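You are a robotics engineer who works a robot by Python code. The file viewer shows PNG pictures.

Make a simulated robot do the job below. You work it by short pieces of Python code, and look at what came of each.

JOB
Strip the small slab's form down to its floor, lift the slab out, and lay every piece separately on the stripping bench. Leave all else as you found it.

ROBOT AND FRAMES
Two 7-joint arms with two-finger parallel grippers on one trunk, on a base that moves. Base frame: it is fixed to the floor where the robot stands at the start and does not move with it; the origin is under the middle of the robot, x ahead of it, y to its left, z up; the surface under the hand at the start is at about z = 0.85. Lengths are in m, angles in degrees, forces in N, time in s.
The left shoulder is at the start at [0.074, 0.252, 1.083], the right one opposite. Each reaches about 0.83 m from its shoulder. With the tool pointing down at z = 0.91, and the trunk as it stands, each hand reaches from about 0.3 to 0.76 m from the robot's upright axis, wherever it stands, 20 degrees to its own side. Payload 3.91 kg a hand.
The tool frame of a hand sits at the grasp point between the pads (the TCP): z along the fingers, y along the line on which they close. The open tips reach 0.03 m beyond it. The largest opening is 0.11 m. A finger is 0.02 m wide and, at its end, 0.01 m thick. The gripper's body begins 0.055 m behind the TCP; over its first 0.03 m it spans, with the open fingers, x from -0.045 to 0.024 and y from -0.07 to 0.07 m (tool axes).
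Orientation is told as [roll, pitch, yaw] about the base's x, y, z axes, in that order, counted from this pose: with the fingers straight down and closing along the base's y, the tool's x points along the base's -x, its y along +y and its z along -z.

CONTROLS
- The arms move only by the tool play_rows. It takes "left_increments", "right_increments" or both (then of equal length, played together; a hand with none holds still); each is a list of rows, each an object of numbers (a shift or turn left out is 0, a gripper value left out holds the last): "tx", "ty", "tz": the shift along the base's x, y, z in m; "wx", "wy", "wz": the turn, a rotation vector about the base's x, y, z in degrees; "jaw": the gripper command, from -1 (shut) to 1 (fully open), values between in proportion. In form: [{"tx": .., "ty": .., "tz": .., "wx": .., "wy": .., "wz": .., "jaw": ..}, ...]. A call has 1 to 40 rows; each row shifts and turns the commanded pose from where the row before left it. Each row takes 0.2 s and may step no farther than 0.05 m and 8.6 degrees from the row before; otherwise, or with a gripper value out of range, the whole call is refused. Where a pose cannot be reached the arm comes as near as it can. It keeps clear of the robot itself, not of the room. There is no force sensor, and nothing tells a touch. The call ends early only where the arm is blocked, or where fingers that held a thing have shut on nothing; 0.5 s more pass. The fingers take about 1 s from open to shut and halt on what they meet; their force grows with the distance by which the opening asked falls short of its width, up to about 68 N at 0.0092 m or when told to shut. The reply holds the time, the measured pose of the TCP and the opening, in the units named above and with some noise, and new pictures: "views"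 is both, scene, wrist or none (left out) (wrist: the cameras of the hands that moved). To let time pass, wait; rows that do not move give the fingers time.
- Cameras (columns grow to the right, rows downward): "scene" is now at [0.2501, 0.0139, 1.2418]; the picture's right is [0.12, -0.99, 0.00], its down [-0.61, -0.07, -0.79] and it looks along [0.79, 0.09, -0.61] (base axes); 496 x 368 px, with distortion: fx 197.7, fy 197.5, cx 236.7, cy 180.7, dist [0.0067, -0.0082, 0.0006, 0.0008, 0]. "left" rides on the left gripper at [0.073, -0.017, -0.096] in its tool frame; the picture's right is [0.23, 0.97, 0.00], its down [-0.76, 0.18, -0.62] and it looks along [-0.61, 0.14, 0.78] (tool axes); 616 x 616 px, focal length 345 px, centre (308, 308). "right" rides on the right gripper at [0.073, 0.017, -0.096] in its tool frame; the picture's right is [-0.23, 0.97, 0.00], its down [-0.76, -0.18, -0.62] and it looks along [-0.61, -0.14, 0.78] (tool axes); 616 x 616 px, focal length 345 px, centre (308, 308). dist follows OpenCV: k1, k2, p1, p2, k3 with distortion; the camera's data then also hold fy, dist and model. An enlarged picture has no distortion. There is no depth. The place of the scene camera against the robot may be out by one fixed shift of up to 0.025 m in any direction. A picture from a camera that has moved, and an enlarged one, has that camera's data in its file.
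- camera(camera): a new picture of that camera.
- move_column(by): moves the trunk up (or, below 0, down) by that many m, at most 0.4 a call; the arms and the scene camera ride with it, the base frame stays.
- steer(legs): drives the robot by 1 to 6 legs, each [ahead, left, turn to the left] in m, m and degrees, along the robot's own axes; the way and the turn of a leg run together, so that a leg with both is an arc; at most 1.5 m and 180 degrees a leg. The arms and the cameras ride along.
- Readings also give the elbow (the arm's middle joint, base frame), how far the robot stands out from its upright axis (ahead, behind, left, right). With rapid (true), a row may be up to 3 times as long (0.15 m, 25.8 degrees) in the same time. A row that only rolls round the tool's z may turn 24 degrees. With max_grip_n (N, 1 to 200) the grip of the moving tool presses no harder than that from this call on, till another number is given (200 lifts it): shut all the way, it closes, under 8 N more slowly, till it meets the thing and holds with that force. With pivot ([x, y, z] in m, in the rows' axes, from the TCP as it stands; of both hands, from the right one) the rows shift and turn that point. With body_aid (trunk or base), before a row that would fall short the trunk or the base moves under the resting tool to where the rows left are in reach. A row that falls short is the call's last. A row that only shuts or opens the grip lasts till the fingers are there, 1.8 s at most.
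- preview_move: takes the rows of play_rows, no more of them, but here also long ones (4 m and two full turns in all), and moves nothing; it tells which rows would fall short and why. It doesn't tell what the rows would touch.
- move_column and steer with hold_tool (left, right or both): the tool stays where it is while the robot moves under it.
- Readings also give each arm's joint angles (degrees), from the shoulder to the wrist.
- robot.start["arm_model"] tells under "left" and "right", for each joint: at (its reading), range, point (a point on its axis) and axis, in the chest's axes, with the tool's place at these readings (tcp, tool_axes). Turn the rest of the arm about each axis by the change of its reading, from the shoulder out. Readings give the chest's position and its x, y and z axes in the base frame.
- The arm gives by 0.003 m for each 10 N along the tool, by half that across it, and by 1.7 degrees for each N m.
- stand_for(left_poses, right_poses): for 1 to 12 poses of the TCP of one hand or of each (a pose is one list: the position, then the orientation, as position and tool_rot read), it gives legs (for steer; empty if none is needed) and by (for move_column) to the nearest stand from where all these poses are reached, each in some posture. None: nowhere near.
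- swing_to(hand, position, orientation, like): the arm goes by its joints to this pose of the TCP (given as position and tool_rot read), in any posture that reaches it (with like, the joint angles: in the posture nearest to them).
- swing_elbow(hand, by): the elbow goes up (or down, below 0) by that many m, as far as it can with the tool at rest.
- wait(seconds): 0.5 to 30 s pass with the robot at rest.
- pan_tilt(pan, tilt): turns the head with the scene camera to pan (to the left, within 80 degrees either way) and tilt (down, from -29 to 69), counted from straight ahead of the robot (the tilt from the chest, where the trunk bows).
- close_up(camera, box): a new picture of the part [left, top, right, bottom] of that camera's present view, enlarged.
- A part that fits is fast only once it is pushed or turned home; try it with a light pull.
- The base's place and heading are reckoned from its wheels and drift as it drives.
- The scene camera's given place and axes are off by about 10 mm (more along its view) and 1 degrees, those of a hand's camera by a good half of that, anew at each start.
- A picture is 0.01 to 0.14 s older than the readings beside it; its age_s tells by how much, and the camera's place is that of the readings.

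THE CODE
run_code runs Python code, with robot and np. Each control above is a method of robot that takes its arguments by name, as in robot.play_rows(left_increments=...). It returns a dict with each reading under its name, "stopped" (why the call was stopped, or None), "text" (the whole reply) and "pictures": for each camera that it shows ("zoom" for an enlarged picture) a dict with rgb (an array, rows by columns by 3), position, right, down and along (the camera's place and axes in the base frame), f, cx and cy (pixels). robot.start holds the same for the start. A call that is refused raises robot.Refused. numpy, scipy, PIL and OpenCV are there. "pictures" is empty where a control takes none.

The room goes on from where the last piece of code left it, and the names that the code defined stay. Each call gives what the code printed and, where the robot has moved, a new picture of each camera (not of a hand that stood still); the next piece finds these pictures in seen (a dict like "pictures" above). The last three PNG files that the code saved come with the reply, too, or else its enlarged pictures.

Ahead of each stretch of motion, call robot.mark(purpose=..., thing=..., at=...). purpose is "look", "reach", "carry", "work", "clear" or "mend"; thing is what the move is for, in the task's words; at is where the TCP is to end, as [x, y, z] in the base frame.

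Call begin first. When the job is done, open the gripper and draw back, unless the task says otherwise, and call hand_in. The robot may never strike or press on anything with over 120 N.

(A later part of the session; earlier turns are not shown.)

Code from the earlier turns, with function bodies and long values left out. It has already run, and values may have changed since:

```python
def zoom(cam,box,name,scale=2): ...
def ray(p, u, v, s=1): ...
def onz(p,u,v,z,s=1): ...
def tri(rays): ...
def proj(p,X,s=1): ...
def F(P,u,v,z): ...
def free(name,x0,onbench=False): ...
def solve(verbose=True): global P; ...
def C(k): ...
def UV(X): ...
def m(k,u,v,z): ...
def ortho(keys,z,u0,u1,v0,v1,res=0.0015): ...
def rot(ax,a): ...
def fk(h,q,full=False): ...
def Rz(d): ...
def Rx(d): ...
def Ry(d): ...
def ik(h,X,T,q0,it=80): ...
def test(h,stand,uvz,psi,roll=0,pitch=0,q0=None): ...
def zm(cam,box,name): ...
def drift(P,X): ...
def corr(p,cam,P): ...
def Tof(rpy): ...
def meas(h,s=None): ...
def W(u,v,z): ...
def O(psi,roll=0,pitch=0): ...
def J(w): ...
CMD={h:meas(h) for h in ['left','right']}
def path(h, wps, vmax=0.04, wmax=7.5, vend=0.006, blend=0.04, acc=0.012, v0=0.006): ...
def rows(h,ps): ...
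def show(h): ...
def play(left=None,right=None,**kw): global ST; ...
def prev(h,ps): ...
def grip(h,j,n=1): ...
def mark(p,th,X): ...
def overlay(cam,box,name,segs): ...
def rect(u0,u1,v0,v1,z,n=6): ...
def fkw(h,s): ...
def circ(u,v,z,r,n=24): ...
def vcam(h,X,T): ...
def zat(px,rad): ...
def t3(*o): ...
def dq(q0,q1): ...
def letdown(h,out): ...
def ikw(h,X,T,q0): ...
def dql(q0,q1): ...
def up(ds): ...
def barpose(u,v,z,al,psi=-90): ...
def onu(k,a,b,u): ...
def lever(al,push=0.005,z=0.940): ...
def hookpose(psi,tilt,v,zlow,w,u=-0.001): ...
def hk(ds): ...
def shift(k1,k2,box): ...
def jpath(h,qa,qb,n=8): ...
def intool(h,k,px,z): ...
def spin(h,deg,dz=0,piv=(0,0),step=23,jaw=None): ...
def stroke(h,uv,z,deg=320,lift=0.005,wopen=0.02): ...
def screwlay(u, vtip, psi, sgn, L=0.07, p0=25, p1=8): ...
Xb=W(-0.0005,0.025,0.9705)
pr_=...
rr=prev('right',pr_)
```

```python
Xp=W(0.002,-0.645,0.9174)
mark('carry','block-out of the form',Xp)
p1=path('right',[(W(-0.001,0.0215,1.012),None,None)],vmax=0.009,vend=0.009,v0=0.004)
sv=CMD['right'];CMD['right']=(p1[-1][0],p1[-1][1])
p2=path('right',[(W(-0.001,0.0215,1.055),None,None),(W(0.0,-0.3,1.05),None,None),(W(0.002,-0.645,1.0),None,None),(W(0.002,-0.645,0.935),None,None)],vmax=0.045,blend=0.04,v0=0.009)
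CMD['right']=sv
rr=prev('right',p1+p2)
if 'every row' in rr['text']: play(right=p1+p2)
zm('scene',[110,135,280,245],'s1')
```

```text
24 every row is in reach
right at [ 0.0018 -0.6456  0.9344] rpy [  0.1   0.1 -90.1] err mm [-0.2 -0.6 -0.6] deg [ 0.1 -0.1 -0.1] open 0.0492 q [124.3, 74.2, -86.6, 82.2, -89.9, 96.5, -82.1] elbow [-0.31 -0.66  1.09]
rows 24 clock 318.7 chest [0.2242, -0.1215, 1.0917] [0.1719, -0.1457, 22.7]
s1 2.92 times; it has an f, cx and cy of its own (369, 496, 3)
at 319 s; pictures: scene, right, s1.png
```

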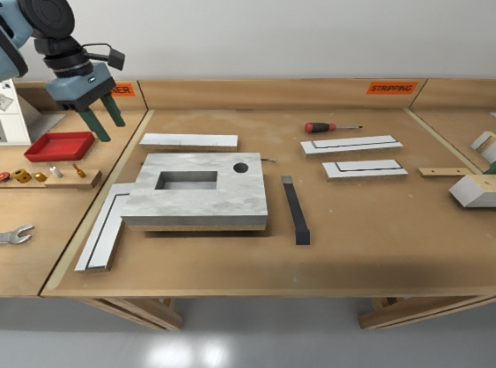

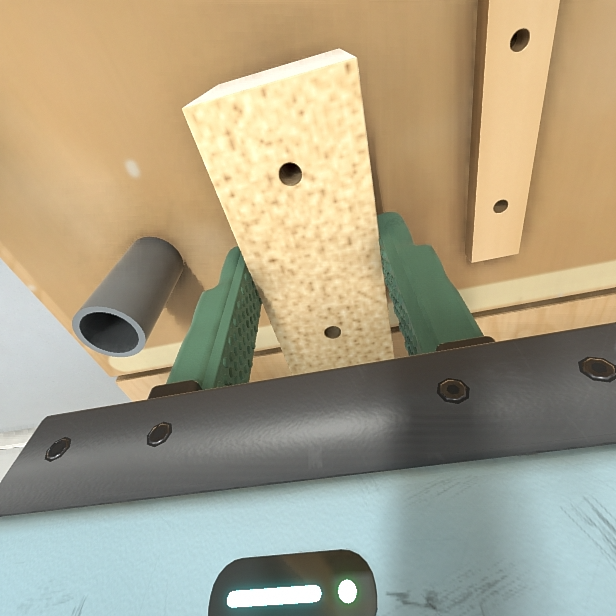

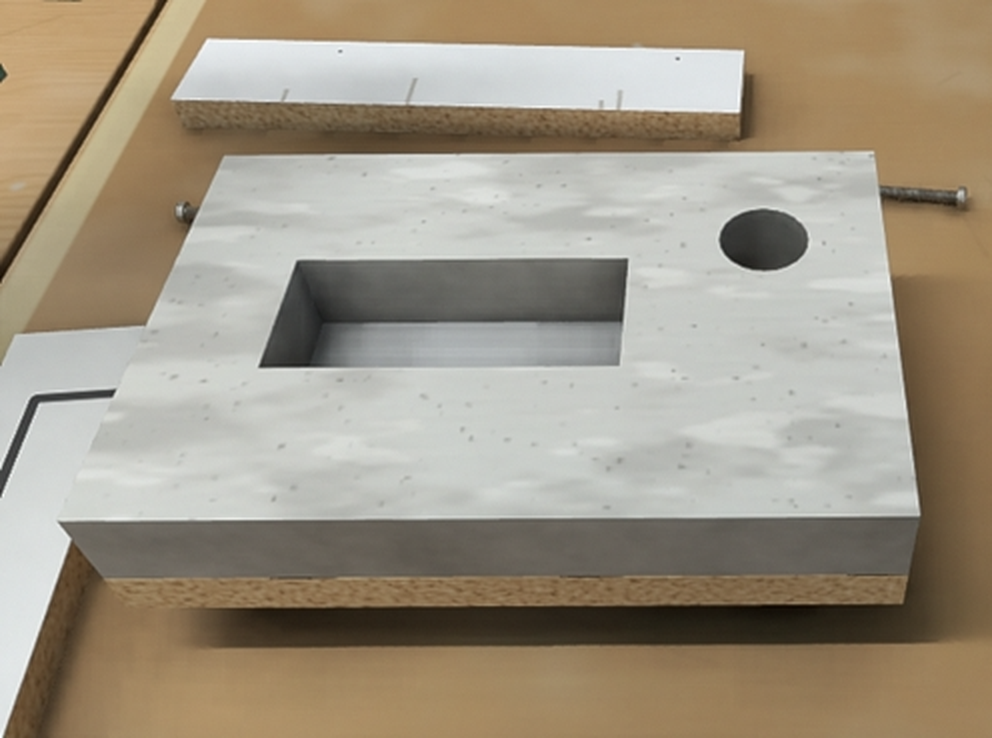

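```python
play(right=path('right',[(W(0.002,-0.645,0.9178),None,None)],vmax=0.008,vend=0.003))
mark('clear','block-out of the form',W(0.002,-0.645,0.99))
play(right=grip('right',J(0.072)))
Xs_=W(-0.056,-0.003,0.936)
mark('reach','slab',Xs_)
pr_=path('right',[(W(0.002,-0.645,1.0),None,None),(W(-0.03,-0.3,1.02),None,J(0.086)),(W(-0.056,-0.003,1.02),None,None),(W(-0.056,-0.003,0.98),None,None)],vmax=0.045,blend=0.04)
rr=prev('right',pr_)
if 'every row' in rr['text']: play(right=pr_)
overlay('right',[0,0,616,616],'r1',rect(-0.085,-0.025,-0.035,0.085,0.9375))
```

```text
right at [ 0.0004 -0.646   0.9171] rpy [  0.1   0.1 -90.1] err mm [-1.6 -1.  -0.7] deg [ 0.1 -0.1 -0.1] open 0.0492 q [122.4, 74.5, -87.0, 82.5, -90.1, 94.2, -81.9] elbow [-0.31 -0.66  1.08]
rows 3 clock 319.5 chest [0.2242, -0.1216, 1.0917] [0.1719, -0.1457, 22.7]
right at [ 0.0004 -0.6461  0.9172] rpy [  0.1   0.1 -90.1] err mm [-1.6 -1.1 -0.6] deg [ 0.1 -0.1 -0.1] open 0.0722 q [122.4, 74.4, -87.0, 82.5, -90.1, 94.2, -82.0] elbow [-0.31 -0.66  1.08]
rows 1 clock 320.3 chest [0.224, -0.1215, 1.0917] [0.1719, -0.1457, 22.7]
21 every row is in reach
right at [-0.0555 -0.0029  0.9788] rpy [  0.    0.  -90.2] err mm [ 0.5  0.1 -1.2] deg [ 0.   0.  -0.2] open 0.0843 q [132.3, -1.6, -87.9, 85.4, -78.9, 92.7, -2.4] elbow [-0.1  -0.31  1.15]
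rows 21 clock 325.0 chest [0.2242, -0.1224, 1.0929] [0.1719, -0.1457, 22.7]
r1 1.00 times; it has an f, cx and cy of its own (616, 616, 3)
at 325 s; pictures: scene, right, r1.png
```

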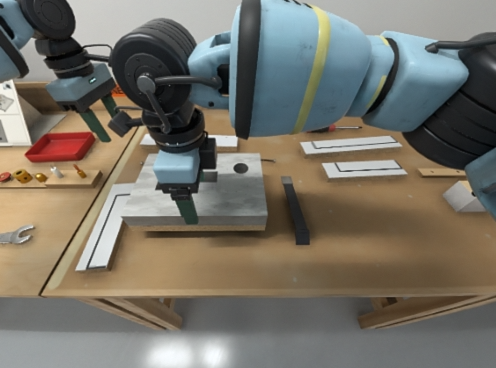

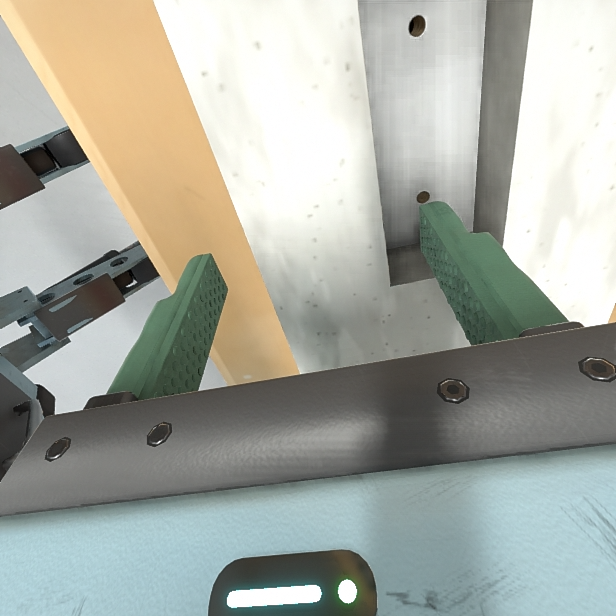

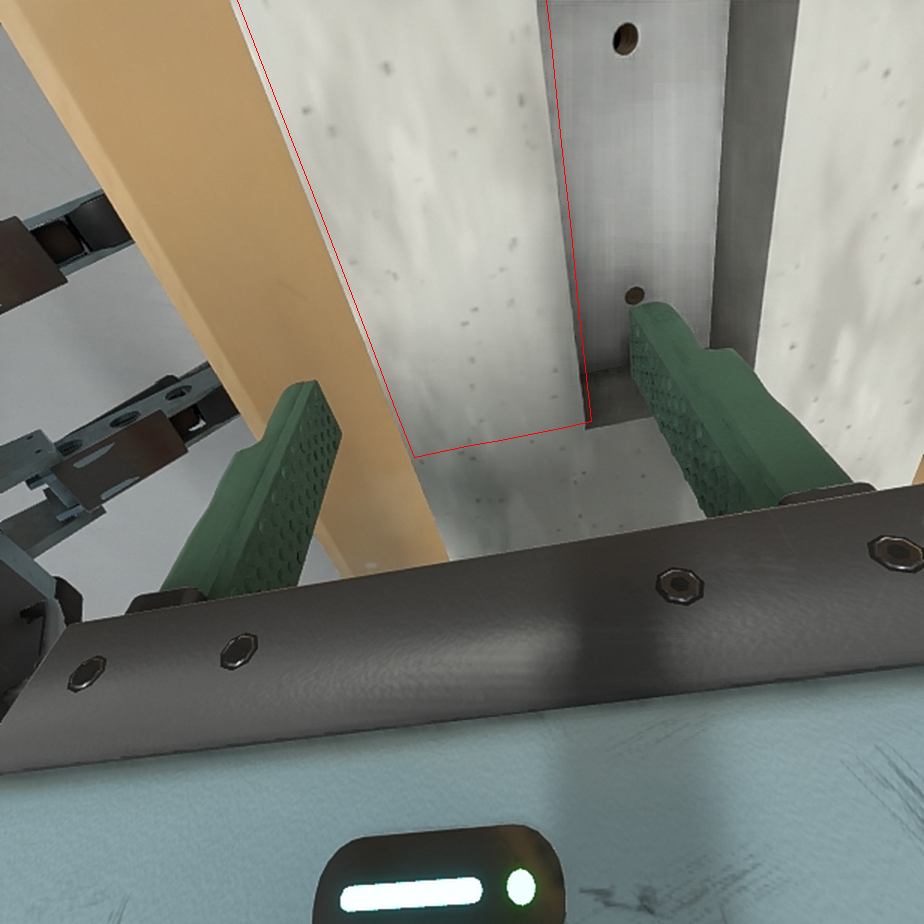

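```python
play(right=path('right',[(W(-0.056,-0.004,0.9365),None,None)],vmax=0.015,vend=0.004))
play(right=grip('right',-1))
mark('carry','slab',W(-0.12,-0.413,0.8845))
play(right=path('right',[(W(-0.056,-0.004,0.9565),O(-90,2.0),None)],vmax=0.003,vend=0.003,v0=0.003))
zm('scene',[110,135,280,245],'s1')
```

```text
right at [-0.0572 -0.0041  0.9356] rpy [  0.    0.  -90.2] err mm [-1.2 -0.1 -0.9] deg [ 0.   0.  -0.2] open 0.0843 q [128.6, -1.2, -90.9, 87.3, -82.3, 89.3, -1.6] elbow [-0.09 -0.31  1.13]
rows 4 clock 326.2 chest [0.2243, -0.1223, 1.0929] [0.1719, -0.1457, 22.7]
right at [-0.0552 -0.0029  0.9359] rpy [  0.1   0.  -90.2] err mm [ 0.8  1.1 -0.6] deg [-0.  -0.1 -0.2] open 0.0591 q [128.6, -1.2, -90.9, 87.2, -82.4, 89.3, -1.6] elbow [-0.09 -0.31  1.13]
rows 1 clock 327.3 chest [0.2243, -0.1223, 1.0929] [0.1719, -0.1457, 22.7]
right at [-0.0556 -0.0049  0.9467] rpy [ -1.   -0.1 -90.1] err mm [ 0.4 -0.9 -9.8] deg [-0.1  3.  -0.1] open 0.0591 q [130.4, -1.1, -90.7, 86.6, -79.7, 89.8, -2.4] elbow [-0.1  -0.31  1.13]
rows 7 clock 329.1 chest [0.2252, -0.1202, 1.0916] [0.1719, -0.1457, 22.7]
s1 2.92 times; it has an f, cx and cy of its own (369, 496, 3)
at 329 s; pictures: scene, right, s1.png
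```

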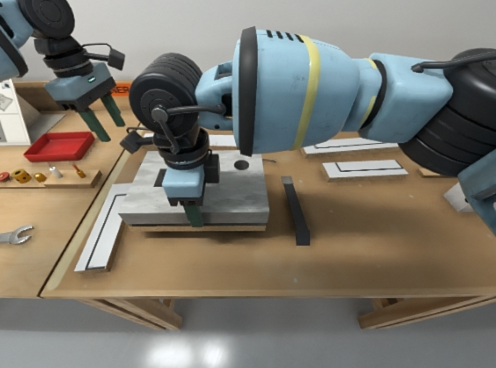

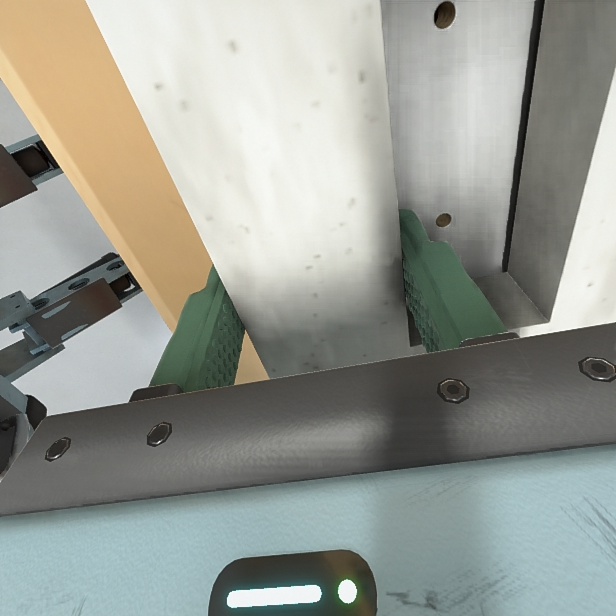

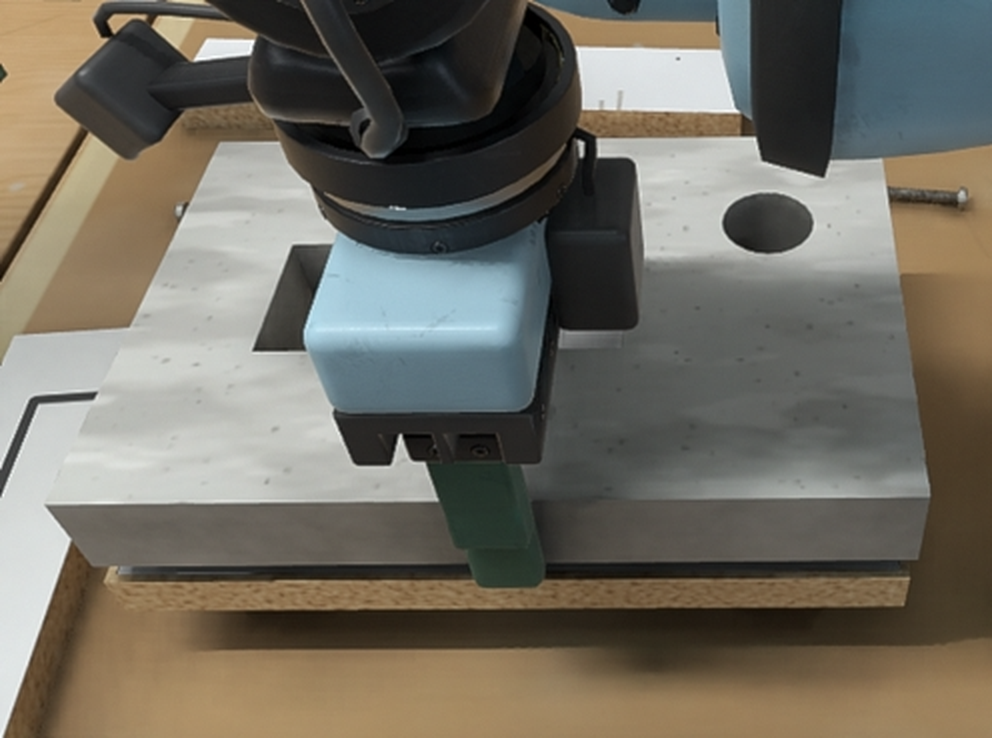

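```python
T3=O(-90,3.0)
pr_=path('right',[(W(-0.058,-0.008,0.978),T3,None),(W(-0.12,-0.413,0.972),None,None),(W(-0.12,-0.413,0.912),None,None)],vmax=0.028,blend=0.03,acc=0.004,v0=0.004,vend=0.004)
rr=prev('right',pr_+[(W(-0.12,-0.413,0.884),O(-90),-1)])
if 'every row' in rr['text']: play(right=pr_)
zm('scene',[270,130,496,300],'s1')
```

```text
26 every row is in reach
right at [-0.1219 -0.4141  0.911 ] rpy [  2.5   0.1 -90.2] err mm [-1.9 -1.1 -1. ] deg [ 0.1  0.5 -0.2] open 0.0591 q [129.8, 75.8, -94.6, 135.0, -88.1, 89.8, -30.8] elbow [-0.32 -0.66  1.09]
rows 25 clock 335.1 chest [0.2247, -0.1221, 1.0882] [0.1719, -0.1457, 22.7]
s1 2.13 times; it has an f, cx and cy of its own (369, 496, 3)
at 335 s; pictures: scene, right, s1.png
```

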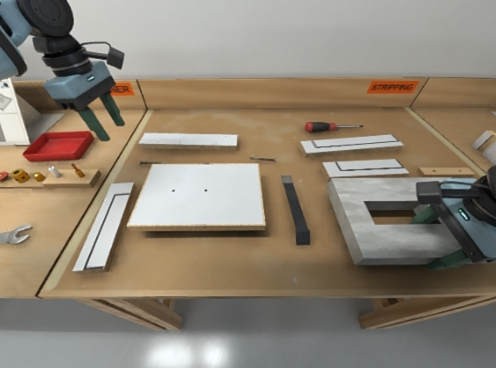

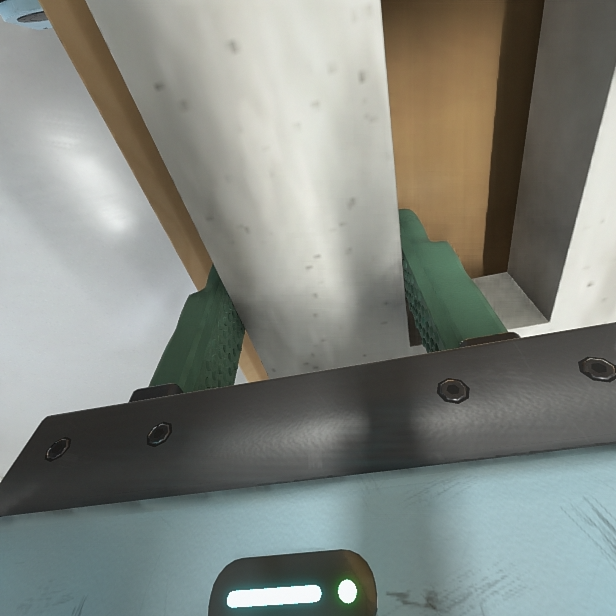

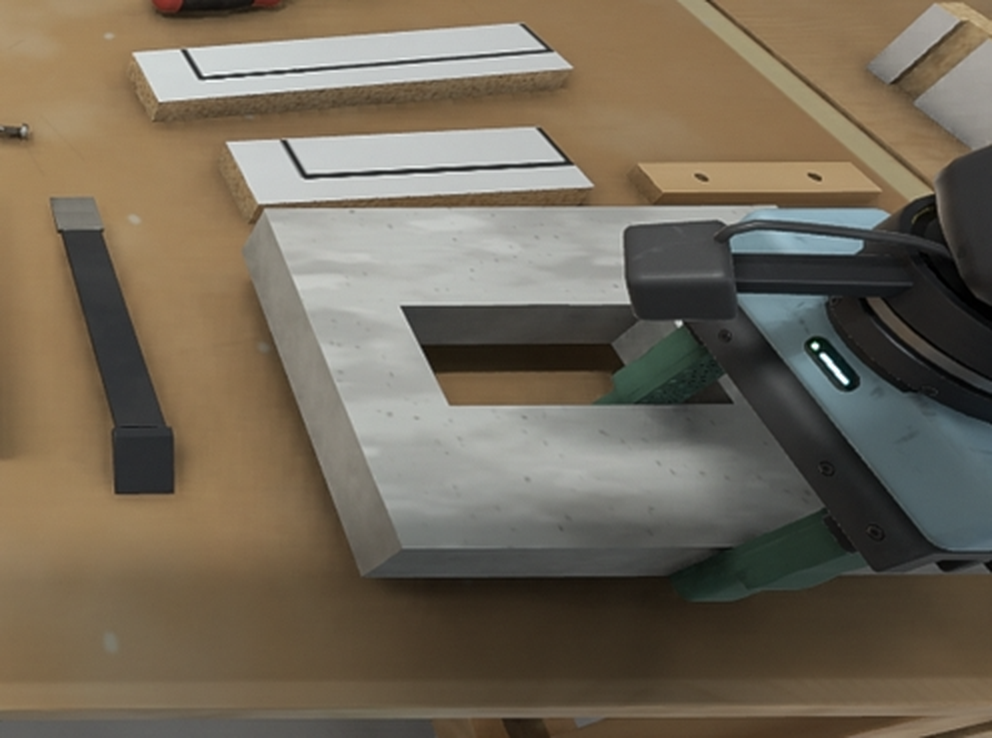

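```python
pr_=path('right',[(W(-0.119,-0.412,0.895),O(-90,0.4),None),(W(-0.119,-0.412,0.883),O(-90,0.2),None)],vmax=0.005,blend=0.004,acc=0.002,v0=0.004,vend=0.002)
play(right=pr_)
zm('scene',[270,130,496,300],'s1')
```

```text
right at [-0.1207 -0.4125  0.8826] rpy [  0.2   0.1 -90.2] err mm [-1.7 -0.5 -0.4] deg [ 0.1 -0.  -0.2] open 0.0591 q [126.0, 74.5, -96.3, 133.6, -90.5, 87.8, -31.0] elbow [-0.31 -0.66  1.09]
rows 7 clock 336.9 chest [0.2246, -0.1222, 1.0882] [0.1719, -0.1457, 22.7]
s1 2.13 times; it has an f, cx and cy of its own (369, 496, 3)
at 337 s; pictures: scene, right, s1.png
```

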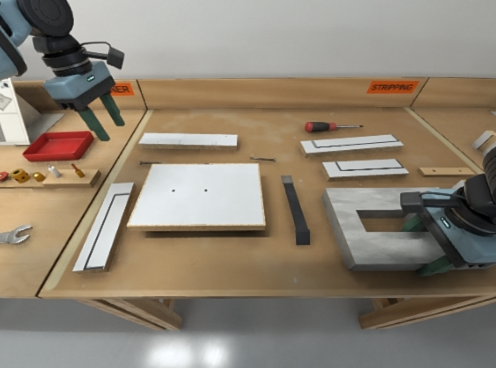

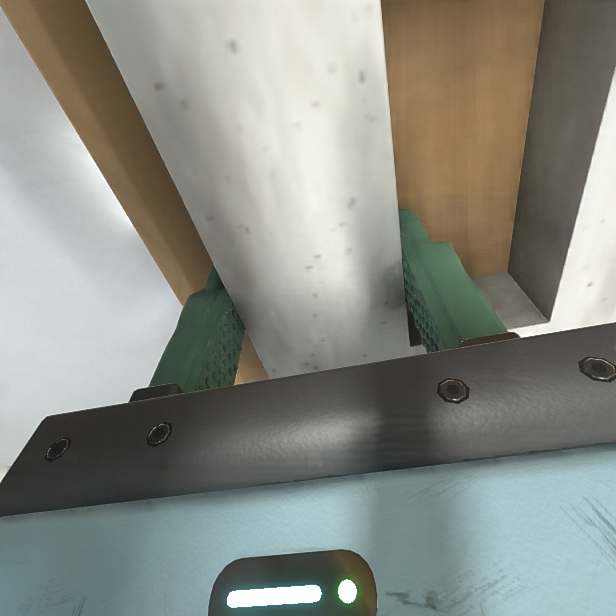

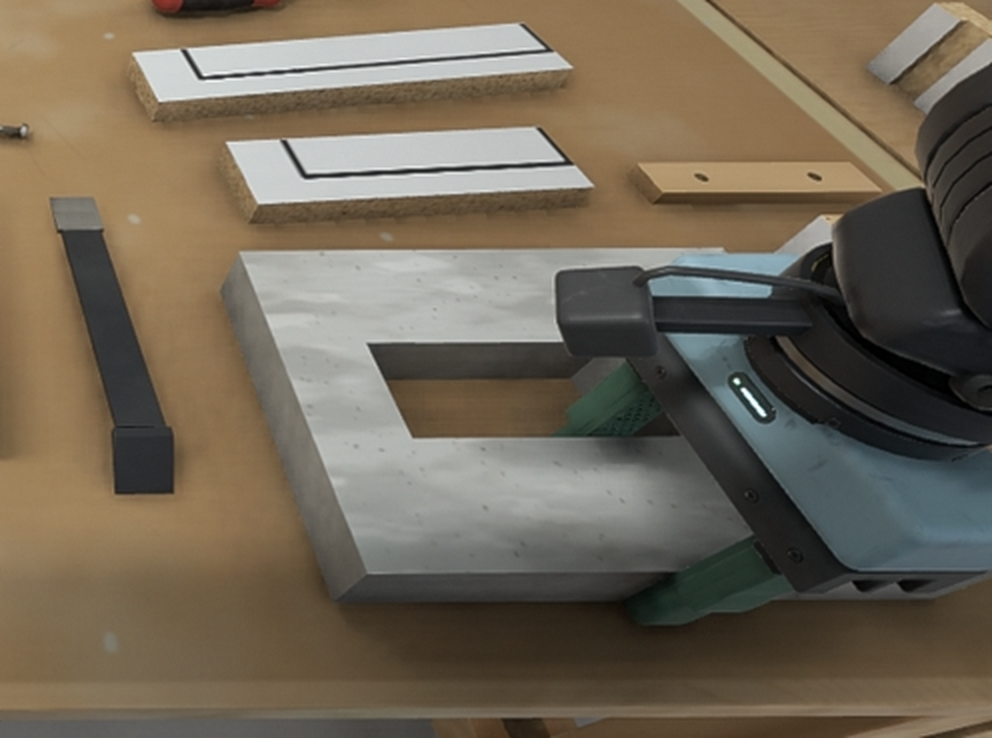

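```python
play(right=path('right',[(W(-0.119,-0.412,0.8795),None,None)],vmax=0.002,v0=0.002,vend=0.002))
zm('scene',[110,135,280,245],'s1')
```

```text
right at [-0.1204 -0.4124  0.8826] rpy [  0.2   0.1 -90.1] err mm [-1.4 -0.4  3.1] deg [ 0.1 -0.  -0.1] open 0.0591 q [125.8, 74.6, -96.2, 133.5, -90.6, 87.7, -31.1] elbow [-0.31 -0.66  1.09]
rows 2 clock 337.7 chest [0.2243, -0.1216, 1.0883] [0.1719, -0.1457, 22.7]
s1 2.92 times; it has an f, cx and cy of its own (369, 496, 3)
at 338 s; pictures: scene, s1.png
```

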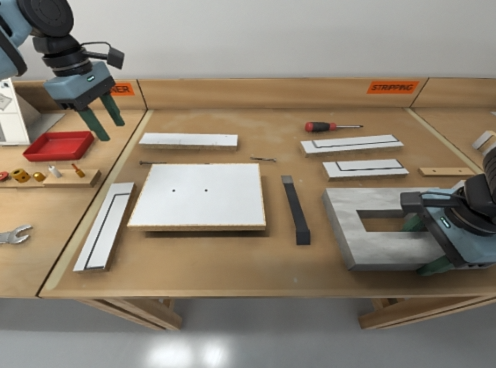

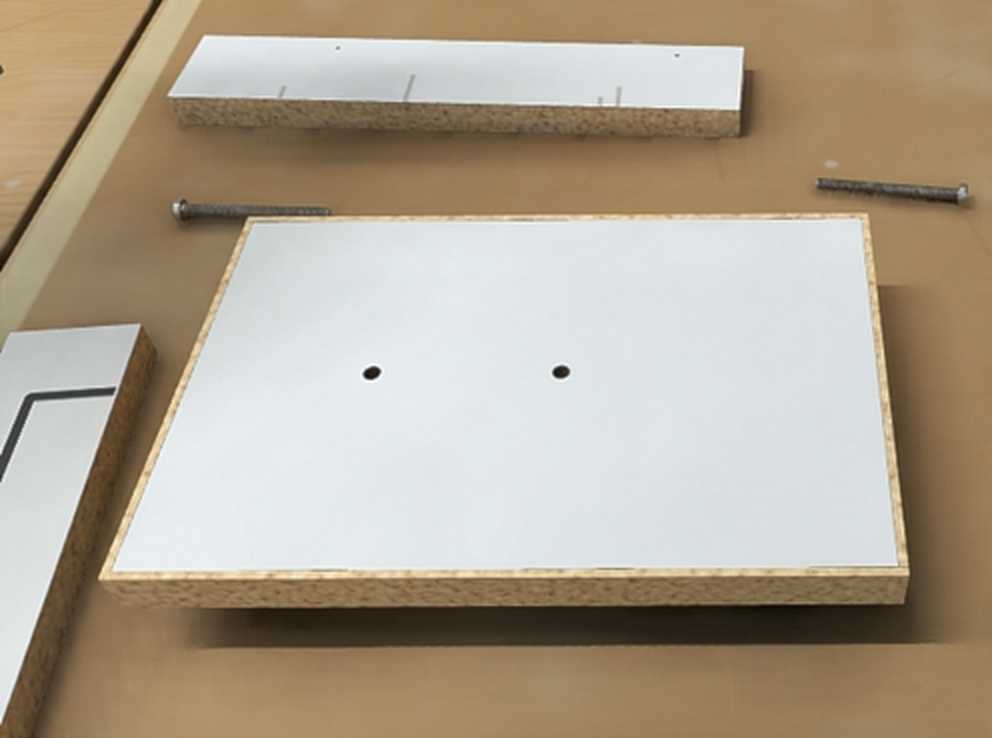

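```python
Xe=W(-0.10,-0.46,1.07)
mark('clear','slab',Xe)
play(right=grip('right',J(0.084)))
pr_=path('right',[(W(-0.119,-0.412,0.97),O(-90),None),(Xe,None,None)],vmax=0.035,blend=0.025)
rr=prev('right',pr_)
if 'every row' in rr['text']: play(right=pr_)
zm('scene',[200,185,283,246],'s1')
zm('scene',[70,175,170,280],'s2')
zm('right',[0,0,616,616],'r1')
```

```text
right at [-0.1201 -0.4136  0.8799] rpy [  0.4   0.  -90.1] err mm [-1.1 -1.6  0.4] deg [-0.  -0.2 -0.1] open 0.0844 q [125.3, 74.4, -96.2, 133.2, -91.0, 87.4, -31.2] elbow [-0.31 -0.66  1.08]
rows 1 clock 338.5 chest [0.2251, -0.1229, 1.0893] [0.1719, -0.1457, 22.7]
9 every row is in reach
right at [-0.1003 -0.4604  1.0705] rpy [  0.4   0.2 -90.2] err mm [-0.3 -0.4  0.5] deg [ 0.2 -0.4 -0.2] open 0.0844 q [141.7, 72.0, -80.2, 116.8, -70.0, 112.6, -40.6] elbow [-0.31 -0.65  1.13]
rows 9 clock 340.7 chest [0.2245, -0.122, 1.0918] [0.1719, -0.1457, 22.7]
s1 5.98 times; it has an f, cx and cy of its own (369, 496, 3)
s2 3.50 times; it has an f, cx and cy of its own (369, 496, 3)
r1 1.00 times; it has an f, cx and cy of its own (616, 616, 3)
at 341 s; pictures: scene, right, s1.png, s2.png, r1.png
```

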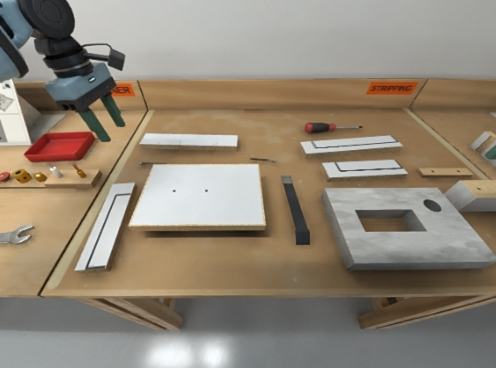

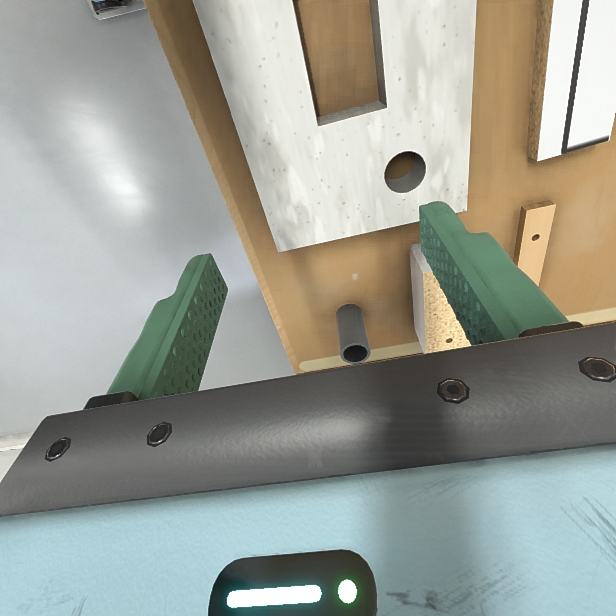

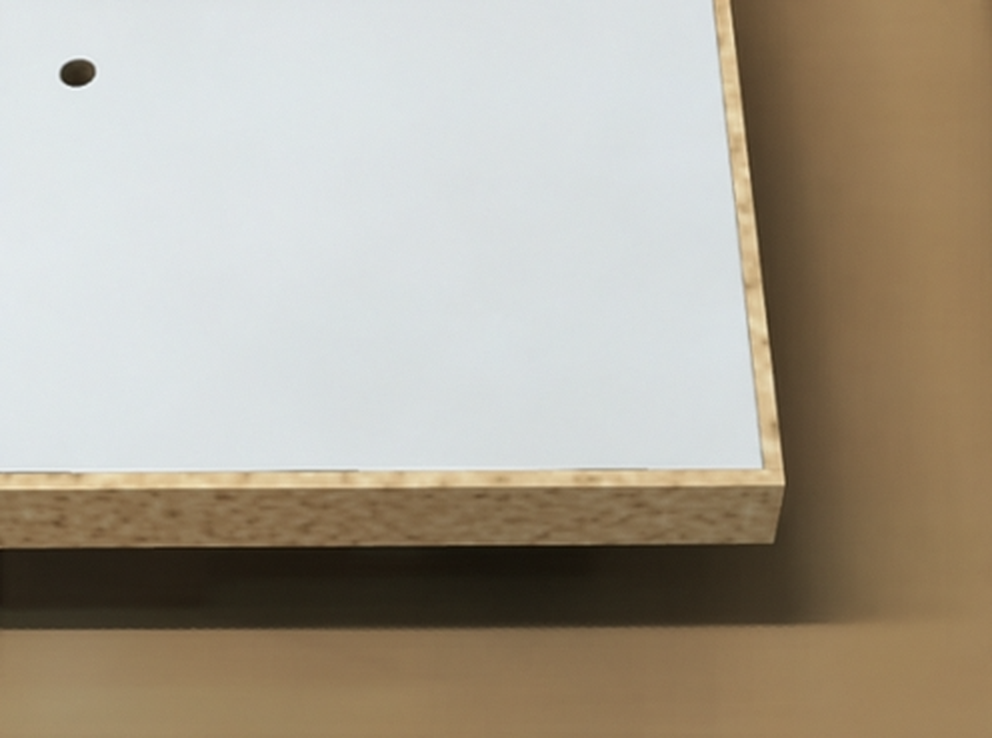

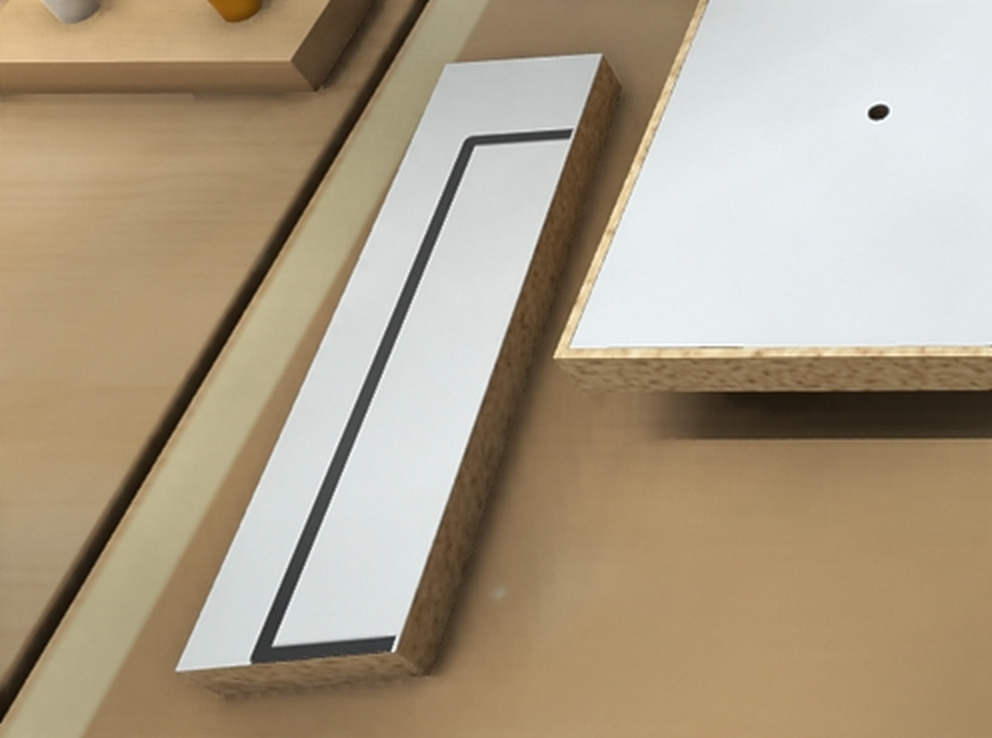

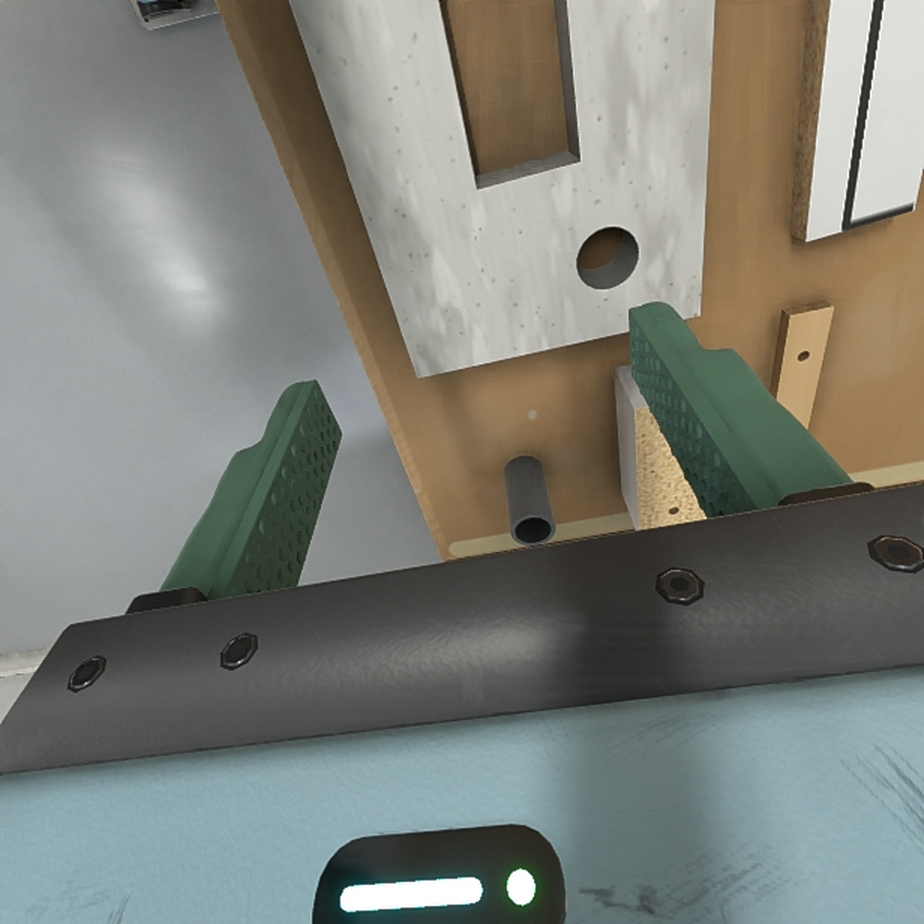

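```python
print('slab corners',m('r1',417,378,0.885),m('r1',701,316,0.885))
print('block base',m('r1',615,368,0.85),'batten',m('r1',790,315,0.861),'right wall',m('r1',806,241,0.868),'pipe',m('r1',524,457,0.85),'bench edge',m('r1',380,390,0.85))
print('left wall',m('s2',604,54,0.868),m('s2',397,652,0.868),m('s2',176,670,0.868),m('s2',444,65,0.868),'floor',m('s2',554,358,0.902))
Xl=W(-0.03,0.23,1.08)
mark('clear','pieces of the form',Xl)
pl=path('left',[(Xl,None,J(0.085))],vmax=0.035)
rr=prev('left',pl)
if 'every row' in rr['text']: play(left=pl)
zm('scene',[0,0,496,368],'s0')
zm('scene',[110,115,290,245],'s1')
```

```text
slab corners [-0.1501 -0.5387  0.885 ] [ 0.0196 -0.5396  0.885 ]
block base [-0.0232 -0.5828  0.85  ] batten [ 0.0831 -0.5651  0.861 ] right wall [ 0.0814 -0.5173  0.868 ] pipe [-0.0968 -0.6445  0.85  ] bench edge [-0.1857 -0.56    0.85  ]
left wall [0.0554 0.1782 0.868 ] [-0.1496  0.1606  0.868 ] [-0.1538  0.2152  0.868 ] [0.0507 0.2333 0.868 ] floor [-0.0848  0.13    0.902 ]
8 every row is in reach
left at [-0.0319  0.2317  1.079 ] rpy [-0.1  4.8 80.2] err mm [-1.9  1.7 -1. ] deg [ 0.2 -0.1  0.3] open 0.0862 q [-27.9, 119.8, 82.8, 103.0, 113.7, -102.9, 125.8] elbow [-0.26  0.43  1.18]
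rows 8 clock 342.8 chest [0.2246, -0.1221, 1.0923] [0.1719, -0.1457, 22.7]
s0 0.96 times; it has an f, cx and cy of its own (369, 496, 3)
s1 2.76 times; it has an f, cx and cy of its own (369, 496, 3)
at 343 s; pictures: scene, left, s0.png, s1.png
```

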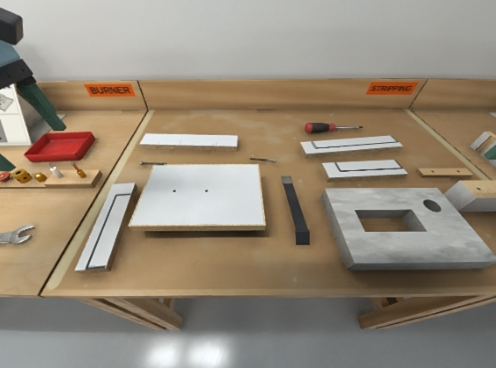

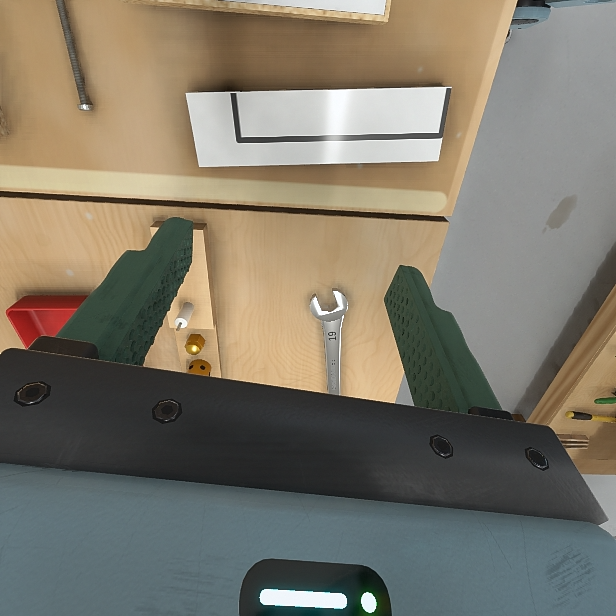

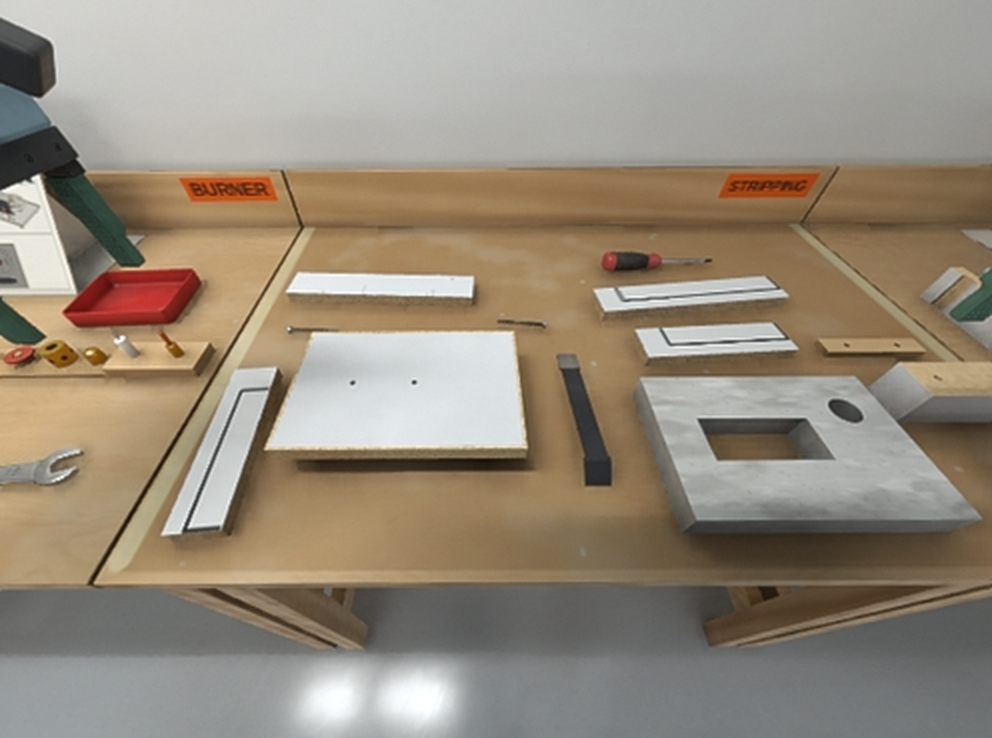

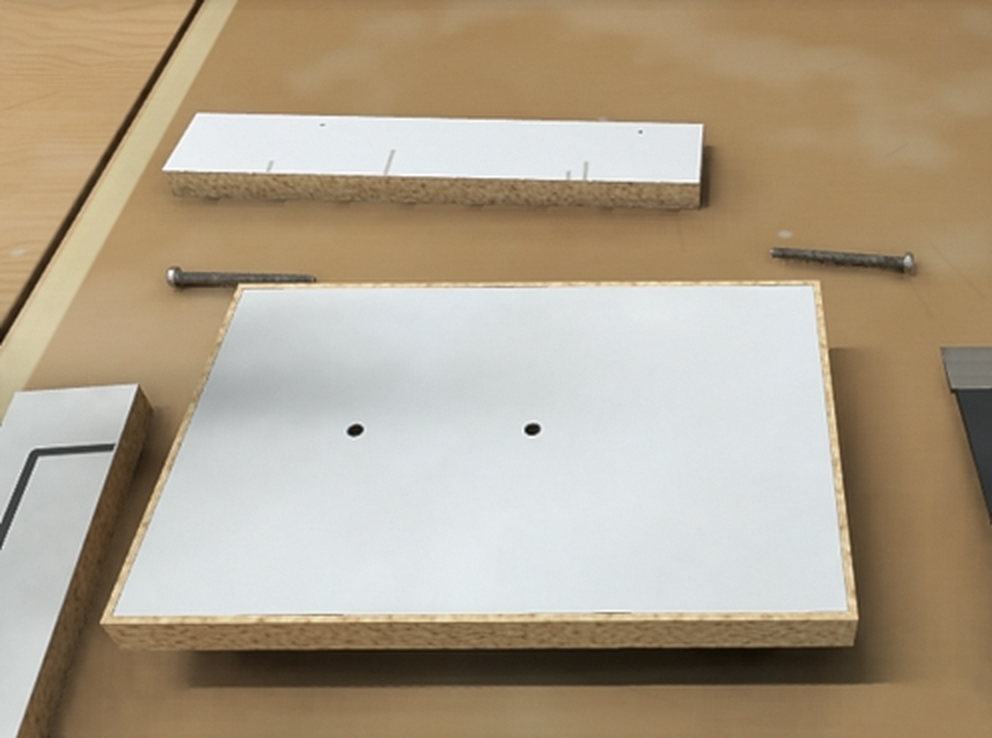

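Request:
hand_in()

```text
Handed in.
```

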